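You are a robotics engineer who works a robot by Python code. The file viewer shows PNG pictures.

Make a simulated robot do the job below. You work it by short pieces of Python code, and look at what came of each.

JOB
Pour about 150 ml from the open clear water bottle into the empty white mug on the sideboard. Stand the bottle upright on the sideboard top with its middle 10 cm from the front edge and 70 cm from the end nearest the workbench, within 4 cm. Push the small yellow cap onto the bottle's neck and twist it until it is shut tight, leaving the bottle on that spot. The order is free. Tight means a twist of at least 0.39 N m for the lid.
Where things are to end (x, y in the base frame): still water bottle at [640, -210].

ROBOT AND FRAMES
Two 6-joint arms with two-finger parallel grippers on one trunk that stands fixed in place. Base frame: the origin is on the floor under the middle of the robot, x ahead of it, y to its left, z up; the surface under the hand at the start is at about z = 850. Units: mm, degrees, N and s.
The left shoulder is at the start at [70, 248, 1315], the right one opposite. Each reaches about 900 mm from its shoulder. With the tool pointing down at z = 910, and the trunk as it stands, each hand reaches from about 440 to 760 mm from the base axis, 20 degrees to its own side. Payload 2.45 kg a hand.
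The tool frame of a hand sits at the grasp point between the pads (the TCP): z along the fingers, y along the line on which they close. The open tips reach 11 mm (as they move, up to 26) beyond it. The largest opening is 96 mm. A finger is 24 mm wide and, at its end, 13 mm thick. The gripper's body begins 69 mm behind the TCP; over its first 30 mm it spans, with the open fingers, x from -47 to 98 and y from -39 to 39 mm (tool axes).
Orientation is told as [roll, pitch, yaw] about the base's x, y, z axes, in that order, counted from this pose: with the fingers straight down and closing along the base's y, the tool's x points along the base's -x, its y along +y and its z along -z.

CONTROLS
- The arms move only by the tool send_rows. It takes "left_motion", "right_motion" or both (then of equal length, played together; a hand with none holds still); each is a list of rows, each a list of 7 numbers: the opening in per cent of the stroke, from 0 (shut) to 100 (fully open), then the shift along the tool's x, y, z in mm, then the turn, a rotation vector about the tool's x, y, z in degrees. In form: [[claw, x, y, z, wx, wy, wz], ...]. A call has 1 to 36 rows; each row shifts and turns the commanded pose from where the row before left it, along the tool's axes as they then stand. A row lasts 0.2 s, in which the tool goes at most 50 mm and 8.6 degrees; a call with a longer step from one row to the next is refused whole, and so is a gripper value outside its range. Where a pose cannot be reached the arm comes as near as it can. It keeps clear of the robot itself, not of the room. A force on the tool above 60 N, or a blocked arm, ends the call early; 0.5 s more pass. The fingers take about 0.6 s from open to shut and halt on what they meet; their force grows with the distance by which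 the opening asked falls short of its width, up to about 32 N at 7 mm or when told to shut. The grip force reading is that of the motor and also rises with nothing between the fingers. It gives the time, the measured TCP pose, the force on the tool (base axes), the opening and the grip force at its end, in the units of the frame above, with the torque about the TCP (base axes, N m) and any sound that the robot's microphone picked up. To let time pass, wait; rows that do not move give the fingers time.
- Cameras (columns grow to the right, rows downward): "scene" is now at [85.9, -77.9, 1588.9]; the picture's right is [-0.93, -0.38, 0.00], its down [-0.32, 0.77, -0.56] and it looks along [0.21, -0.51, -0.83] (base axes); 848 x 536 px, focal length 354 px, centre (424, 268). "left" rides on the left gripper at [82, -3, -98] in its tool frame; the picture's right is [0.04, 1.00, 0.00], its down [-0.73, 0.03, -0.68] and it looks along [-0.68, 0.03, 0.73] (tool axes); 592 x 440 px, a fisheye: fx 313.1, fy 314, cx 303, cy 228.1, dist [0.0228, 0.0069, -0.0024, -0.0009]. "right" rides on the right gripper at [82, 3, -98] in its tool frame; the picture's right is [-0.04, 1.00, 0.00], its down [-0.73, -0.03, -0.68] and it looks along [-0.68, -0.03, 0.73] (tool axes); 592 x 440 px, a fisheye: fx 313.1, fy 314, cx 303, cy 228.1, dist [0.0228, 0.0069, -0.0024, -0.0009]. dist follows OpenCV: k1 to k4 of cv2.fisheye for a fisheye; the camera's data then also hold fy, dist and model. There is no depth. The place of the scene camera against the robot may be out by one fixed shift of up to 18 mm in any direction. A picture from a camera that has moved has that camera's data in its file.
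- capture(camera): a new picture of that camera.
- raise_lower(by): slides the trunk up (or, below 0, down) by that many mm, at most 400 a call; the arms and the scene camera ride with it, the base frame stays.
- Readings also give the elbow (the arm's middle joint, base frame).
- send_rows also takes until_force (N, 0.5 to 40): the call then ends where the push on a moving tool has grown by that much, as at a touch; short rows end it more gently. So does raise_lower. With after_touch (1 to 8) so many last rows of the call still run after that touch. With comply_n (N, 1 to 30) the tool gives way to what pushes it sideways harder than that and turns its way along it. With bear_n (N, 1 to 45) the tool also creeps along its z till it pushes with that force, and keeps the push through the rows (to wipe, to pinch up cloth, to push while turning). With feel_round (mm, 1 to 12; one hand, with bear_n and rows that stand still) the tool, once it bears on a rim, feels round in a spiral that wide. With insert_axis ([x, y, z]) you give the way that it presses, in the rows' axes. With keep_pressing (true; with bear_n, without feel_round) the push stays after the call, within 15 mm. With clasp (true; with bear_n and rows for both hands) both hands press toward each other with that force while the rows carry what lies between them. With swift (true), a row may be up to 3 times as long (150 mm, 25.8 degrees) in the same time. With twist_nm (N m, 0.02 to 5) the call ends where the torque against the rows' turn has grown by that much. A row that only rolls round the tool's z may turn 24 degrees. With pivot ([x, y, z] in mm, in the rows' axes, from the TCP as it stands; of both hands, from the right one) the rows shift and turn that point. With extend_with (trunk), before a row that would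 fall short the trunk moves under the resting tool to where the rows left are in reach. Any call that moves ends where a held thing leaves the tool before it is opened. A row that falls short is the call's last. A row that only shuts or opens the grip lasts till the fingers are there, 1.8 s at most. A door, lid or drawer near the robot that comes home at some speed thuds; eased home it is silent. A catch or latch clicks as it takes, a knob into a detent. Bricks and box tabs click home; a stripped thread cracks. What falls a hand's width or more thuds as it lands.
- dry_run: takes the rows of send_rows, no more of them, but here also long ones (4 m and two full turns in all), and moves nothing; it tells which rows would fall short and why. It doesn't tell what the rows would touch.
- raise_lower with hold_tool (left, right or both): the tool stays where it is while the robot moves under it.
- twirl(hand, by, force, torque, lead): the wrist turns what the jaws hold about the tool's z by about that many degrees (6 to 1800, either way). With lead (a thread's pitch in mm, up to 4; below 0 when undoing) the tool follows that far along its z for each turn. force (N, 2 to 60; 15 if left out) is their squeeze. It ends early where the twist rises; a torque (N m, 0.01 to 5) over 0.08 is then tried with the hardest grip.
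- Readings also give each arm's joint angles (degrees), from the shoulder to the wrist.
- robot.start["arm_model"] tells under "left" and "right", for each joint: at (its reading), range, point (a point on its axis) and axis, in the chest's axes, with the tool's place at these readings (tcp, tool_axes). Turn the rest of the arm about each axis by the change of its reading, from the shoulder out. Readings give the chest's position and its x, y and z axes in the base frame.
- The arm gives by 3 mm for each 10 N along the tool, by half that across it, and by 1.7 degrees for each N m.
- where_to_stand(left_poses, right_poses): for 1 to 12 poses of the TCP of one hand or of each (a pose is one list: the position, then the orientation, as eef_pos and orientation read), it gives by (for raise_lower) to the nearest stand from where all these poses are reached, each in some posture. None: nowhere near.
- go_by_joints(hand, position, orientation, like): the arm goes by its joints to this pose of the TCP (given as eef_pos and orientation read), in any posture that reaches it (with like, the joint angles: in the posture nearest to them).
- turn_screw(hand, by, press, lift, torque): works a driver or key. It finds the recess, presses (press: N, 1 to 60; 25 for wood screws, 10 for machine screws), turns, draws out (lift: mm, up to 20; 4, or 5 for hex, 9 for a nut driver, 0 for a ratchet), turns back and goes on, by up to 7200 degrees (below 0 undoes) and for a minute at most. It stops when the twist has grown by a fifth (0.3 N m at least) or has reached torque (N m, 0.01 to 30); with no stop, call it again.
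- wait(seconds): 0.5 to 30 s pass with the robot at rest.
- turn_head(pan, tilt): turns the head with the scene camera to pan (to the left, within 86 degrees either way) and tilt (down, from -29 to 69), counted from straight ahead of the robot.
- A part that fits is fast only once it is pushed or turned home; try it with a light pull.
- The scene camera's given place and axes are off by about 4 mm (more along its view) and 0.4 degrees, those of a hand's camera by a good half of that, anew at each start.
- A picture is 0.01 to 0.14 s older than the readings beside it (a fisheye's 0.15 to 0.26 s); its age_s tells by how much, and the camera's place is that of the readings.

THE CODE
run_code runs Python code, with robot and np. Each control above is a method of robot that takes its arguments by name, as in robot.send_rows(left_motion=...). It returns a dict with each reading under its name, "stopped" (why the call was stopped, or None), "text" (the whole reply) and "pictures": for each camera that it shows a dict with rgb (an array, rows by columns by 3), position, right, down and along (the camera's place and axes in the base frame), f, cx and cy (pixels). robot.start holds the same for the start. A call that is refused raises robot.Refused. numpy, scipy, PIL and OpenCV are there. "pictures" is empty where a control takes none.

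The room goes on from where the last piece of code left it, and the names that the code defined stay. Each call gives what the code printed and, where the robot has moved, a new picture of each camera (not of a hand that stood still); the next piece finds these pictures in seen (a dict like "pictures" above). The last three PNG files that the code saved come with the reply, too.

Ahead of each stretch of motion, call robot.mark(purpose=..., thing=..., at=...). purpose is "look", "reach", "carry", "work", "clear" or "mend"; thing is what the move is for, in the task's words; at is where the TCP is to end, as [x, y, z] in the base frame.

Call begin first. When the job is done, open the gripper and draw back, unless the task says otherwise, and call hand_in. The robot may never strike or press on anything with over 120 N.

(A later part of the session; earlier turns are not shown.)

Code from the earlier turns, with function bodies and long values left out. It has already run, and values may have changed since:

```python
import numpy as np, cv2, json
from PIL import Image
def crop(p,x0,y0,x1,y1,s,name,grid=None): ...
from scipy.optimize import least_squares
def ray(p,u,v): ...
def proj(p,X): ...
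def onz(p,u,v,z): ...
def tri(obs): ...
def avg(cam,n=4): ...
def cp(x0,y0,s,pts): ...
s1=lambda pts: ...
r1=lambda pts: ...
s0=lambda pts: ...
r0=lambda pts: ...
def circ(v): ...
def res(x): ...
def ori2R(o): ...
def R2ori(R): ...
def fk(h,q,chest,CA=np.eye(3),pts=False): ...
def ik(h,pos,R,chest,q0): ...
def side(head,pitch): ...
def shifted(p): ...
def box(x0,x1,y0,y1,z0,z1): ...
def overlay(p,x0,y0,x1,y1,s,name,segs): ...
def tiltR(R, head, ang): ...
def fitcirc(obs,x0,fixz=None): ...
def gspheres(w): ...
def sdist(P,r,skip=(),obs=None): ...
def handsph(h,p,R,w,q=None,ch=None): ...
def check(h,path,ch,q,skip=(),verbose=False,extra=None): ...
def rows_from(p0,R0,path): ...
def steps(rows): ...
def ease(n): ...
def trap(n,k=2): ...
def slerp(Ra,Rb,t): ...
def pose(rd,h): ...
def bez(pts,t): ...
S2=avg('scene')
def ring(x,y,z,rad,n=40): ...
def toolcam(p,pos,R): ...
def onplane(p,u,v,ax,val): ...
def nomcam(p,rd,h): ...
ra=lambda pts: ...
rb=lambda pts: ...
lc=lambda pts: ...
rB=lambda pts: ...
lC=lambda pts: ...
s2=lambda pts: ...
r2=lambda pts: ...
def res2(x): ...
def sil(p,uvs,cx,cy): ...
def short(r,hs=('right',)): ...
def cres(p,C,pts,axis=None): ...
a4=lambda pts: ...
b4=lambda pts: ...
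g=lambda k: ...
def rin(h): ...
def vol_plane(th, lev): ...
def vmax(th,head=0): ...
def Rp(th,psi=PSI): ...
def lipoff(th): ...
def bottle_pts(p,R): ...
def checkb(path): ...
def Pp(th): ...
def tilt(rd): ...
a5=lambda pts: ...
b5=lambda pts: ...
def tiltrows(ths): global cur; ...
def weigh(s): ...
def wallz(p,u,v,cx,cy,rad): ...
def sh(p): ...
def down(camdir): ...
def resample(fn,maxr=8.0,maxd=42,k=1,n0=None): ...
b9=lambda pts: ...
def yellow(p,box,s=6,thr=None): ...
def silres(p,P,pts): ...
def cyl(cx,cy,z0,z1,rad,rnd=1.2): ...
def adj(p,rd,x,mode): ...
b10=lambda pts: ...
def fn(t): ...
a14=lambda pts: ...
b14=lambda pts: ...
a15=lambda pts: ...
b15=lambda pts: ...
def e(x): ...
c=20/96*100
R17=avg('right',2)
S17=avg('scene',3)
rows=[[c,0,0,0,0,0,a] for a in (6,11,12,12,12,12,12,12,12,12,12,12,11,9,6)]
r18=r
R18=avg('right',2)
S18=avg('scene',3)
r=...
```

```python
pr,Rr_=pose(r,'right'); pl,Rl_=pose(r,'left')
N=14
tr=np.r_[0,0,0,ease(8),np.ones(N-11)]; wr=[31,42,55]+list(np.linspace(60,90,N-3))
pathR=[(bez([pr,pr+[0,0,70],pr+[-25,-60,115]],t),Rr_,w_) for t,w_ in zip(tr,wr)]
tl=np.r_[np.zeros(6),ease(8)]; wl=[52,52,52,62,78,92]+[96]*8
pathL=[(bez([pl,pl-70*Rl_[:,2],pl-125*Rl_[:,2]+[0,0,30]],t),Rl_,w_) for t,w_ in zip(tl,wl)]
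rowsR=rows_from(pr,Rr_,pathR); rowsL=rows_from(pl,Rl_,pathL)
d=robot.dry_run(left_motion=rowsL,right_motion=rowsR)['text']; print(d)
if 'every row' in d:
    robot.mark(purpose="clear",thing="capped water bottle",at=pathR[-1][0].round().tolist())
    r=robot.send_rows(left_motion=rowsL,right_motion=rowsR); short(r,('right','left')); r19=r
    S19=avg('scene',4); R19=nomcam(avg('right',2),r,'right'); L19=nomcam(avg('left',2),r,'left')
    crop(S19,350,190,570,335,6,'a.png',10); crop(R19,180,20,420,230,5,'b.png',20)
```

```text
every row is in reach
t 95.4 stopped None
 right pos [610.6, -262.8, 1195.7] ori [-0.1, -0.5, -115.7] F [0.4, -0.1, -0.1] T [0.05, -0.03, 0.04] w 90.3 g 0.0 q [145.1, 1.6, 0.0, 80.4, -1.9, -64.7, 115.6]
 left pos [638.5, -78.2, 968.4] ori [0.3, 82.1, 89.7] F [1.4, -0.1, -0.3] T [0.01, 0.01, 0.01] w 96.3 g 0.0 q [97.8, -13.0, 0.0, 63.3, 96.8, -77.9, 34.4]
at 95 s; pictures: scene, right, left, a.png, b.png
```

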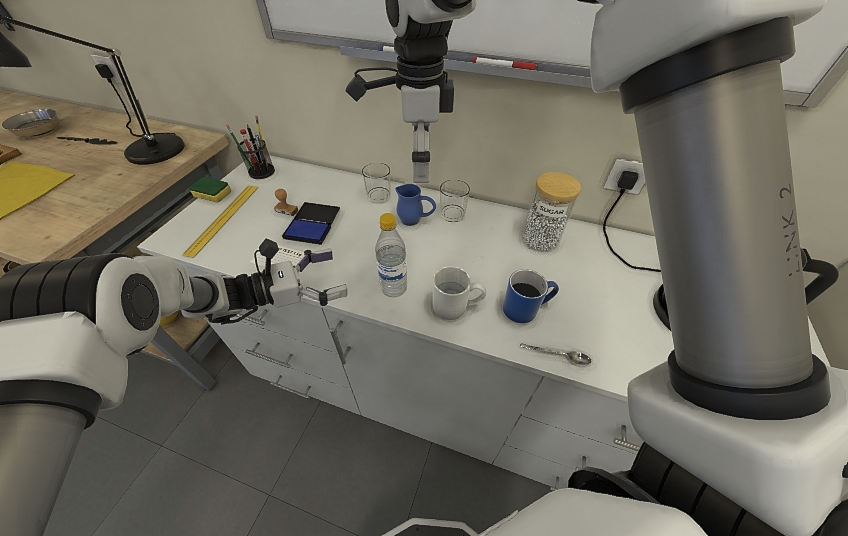

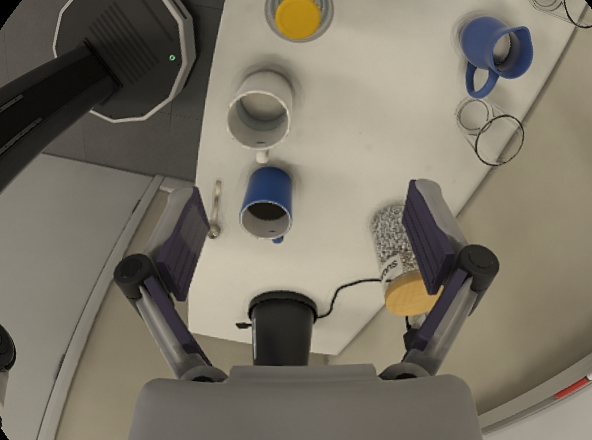

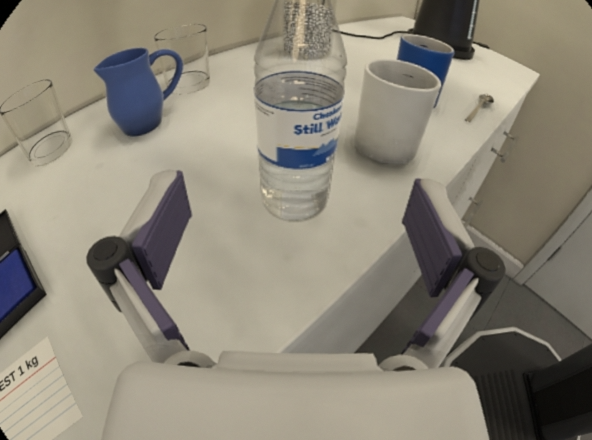

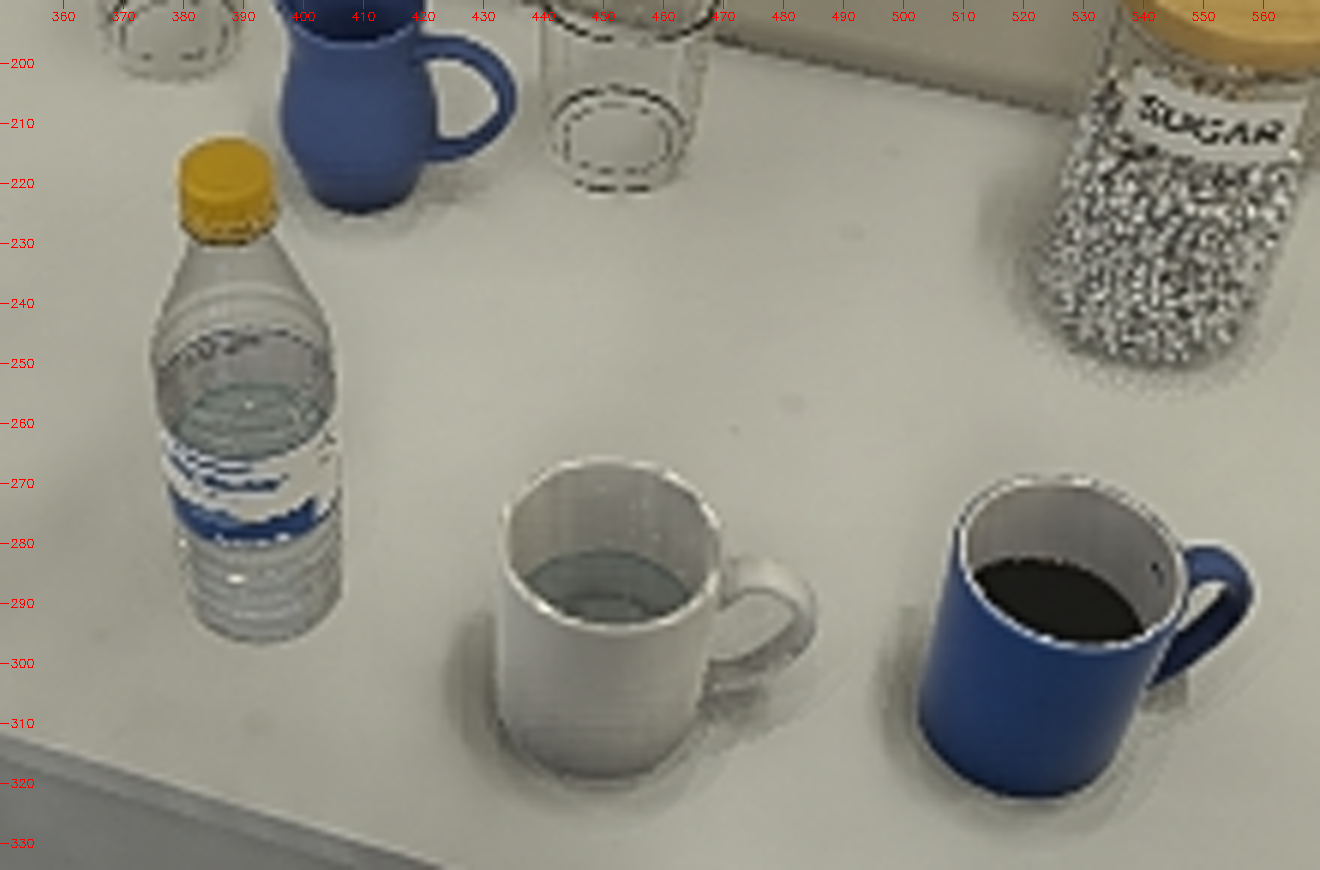

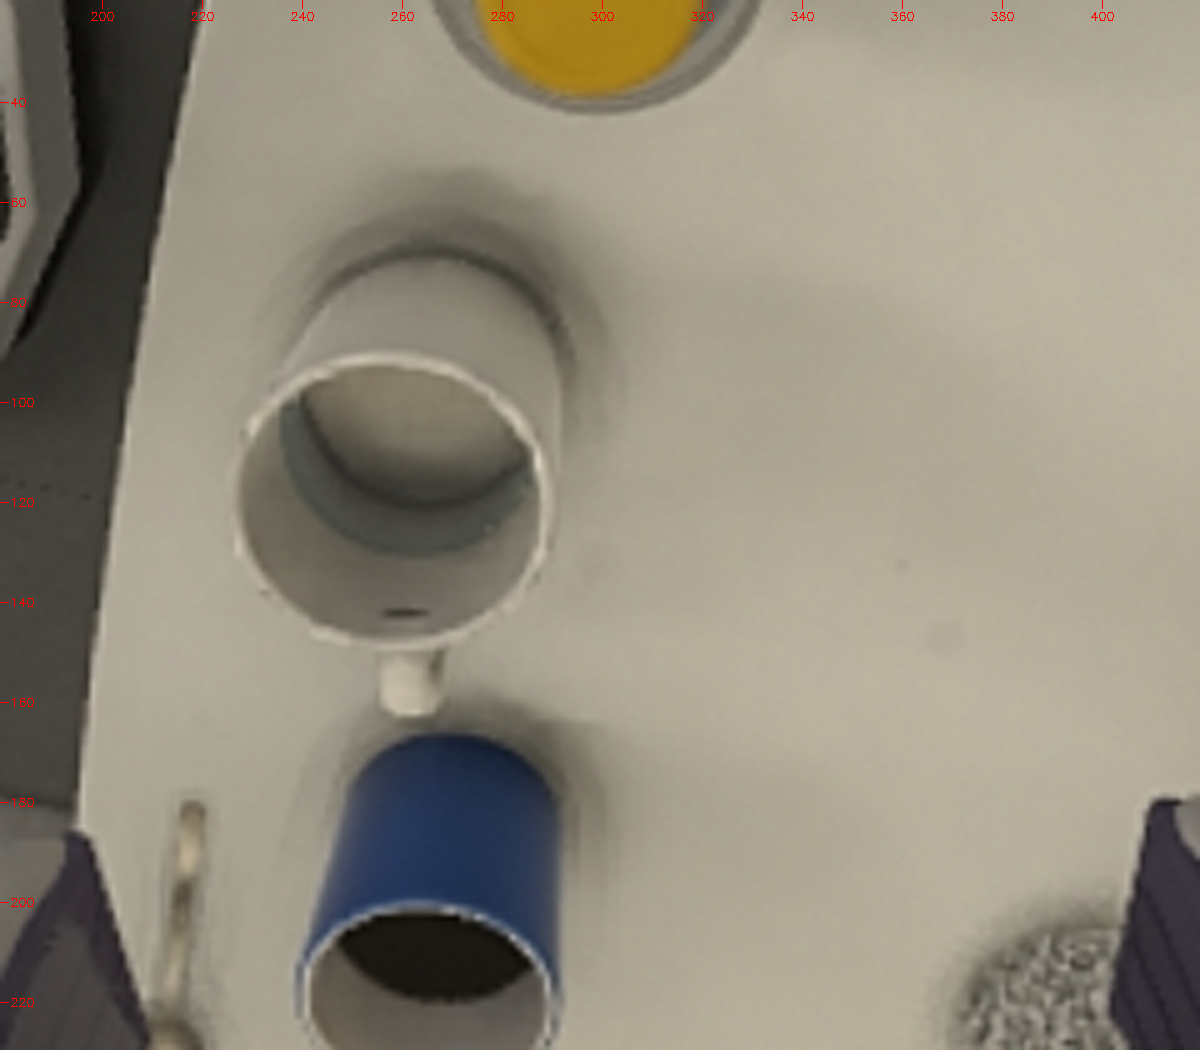

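```python
Sf=sh(S19)
s=least_squares(lambda x:cres(Sf,(x[0],x[1],855,30.8),cp(350,190,6,[(260,641),(210,627),(315,622),(340,590)])),[636,-205]); bp=s.x
corner=onz(Sf,138.5,247.5,851)[:2]; e1=onz(Sf,*cp(350,190,6,[(0,733)])[0],851)[:2]; e2=onz(Sf,*cp(350,190,6,[(440,868)])[0],851)[:2]
a=(e2-corner)/np.linalg.norm(e2-corner); n=np.array([-a[1],a[0]])
print('bottle',bp.round(),'from end',round((bp-corner)@a),'from front',round(abs((bp-e1)@n)))
b19=lambda pts:cp(180,20,5,pts)
rim=b19([(380,359),(240,500),(545,505),(400,641),(285,390),(500,405),(280,600),(505,600)]); wat=b19([(415,556),(330,527),(285,450),(490,530),(532,490)])
s=least_squares(lambda x:cres(R19,(x[0],x[1],945,x[2]),rim)+cres(R19,(x[0],x[1],x[3],x[2]-1.8),wat),[530,-298,37,897]); print(s.x.round(1),'ml',round(np.pi*(s.x[2]-1.8)**2*(s.x[3]-857.5)/1000))
Image.fromarray(np.vstack([S2['rgb'][130:380,130:700],S19['rgb'][130:380,130:700]])).resize((1140,1000),Image.BICUBIC).save('a.png')
```

```text
bottle [ 634. -205.] from end 684 from front 99
[ 529.9 -298.4   37.3  897.4] ml 158
at 95 s; pictures: a.png
```

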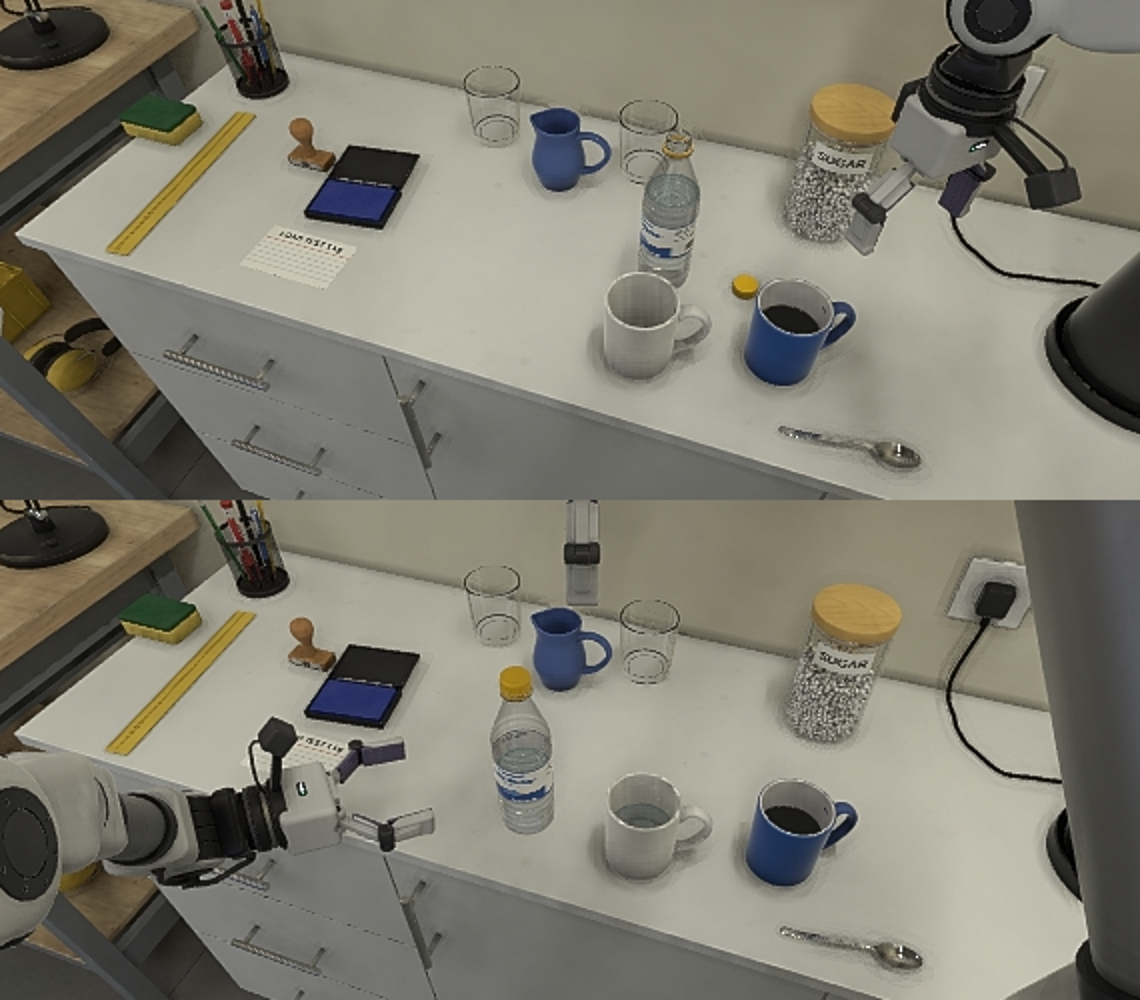

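Request:
hand_in()

```text
Handed in.
```

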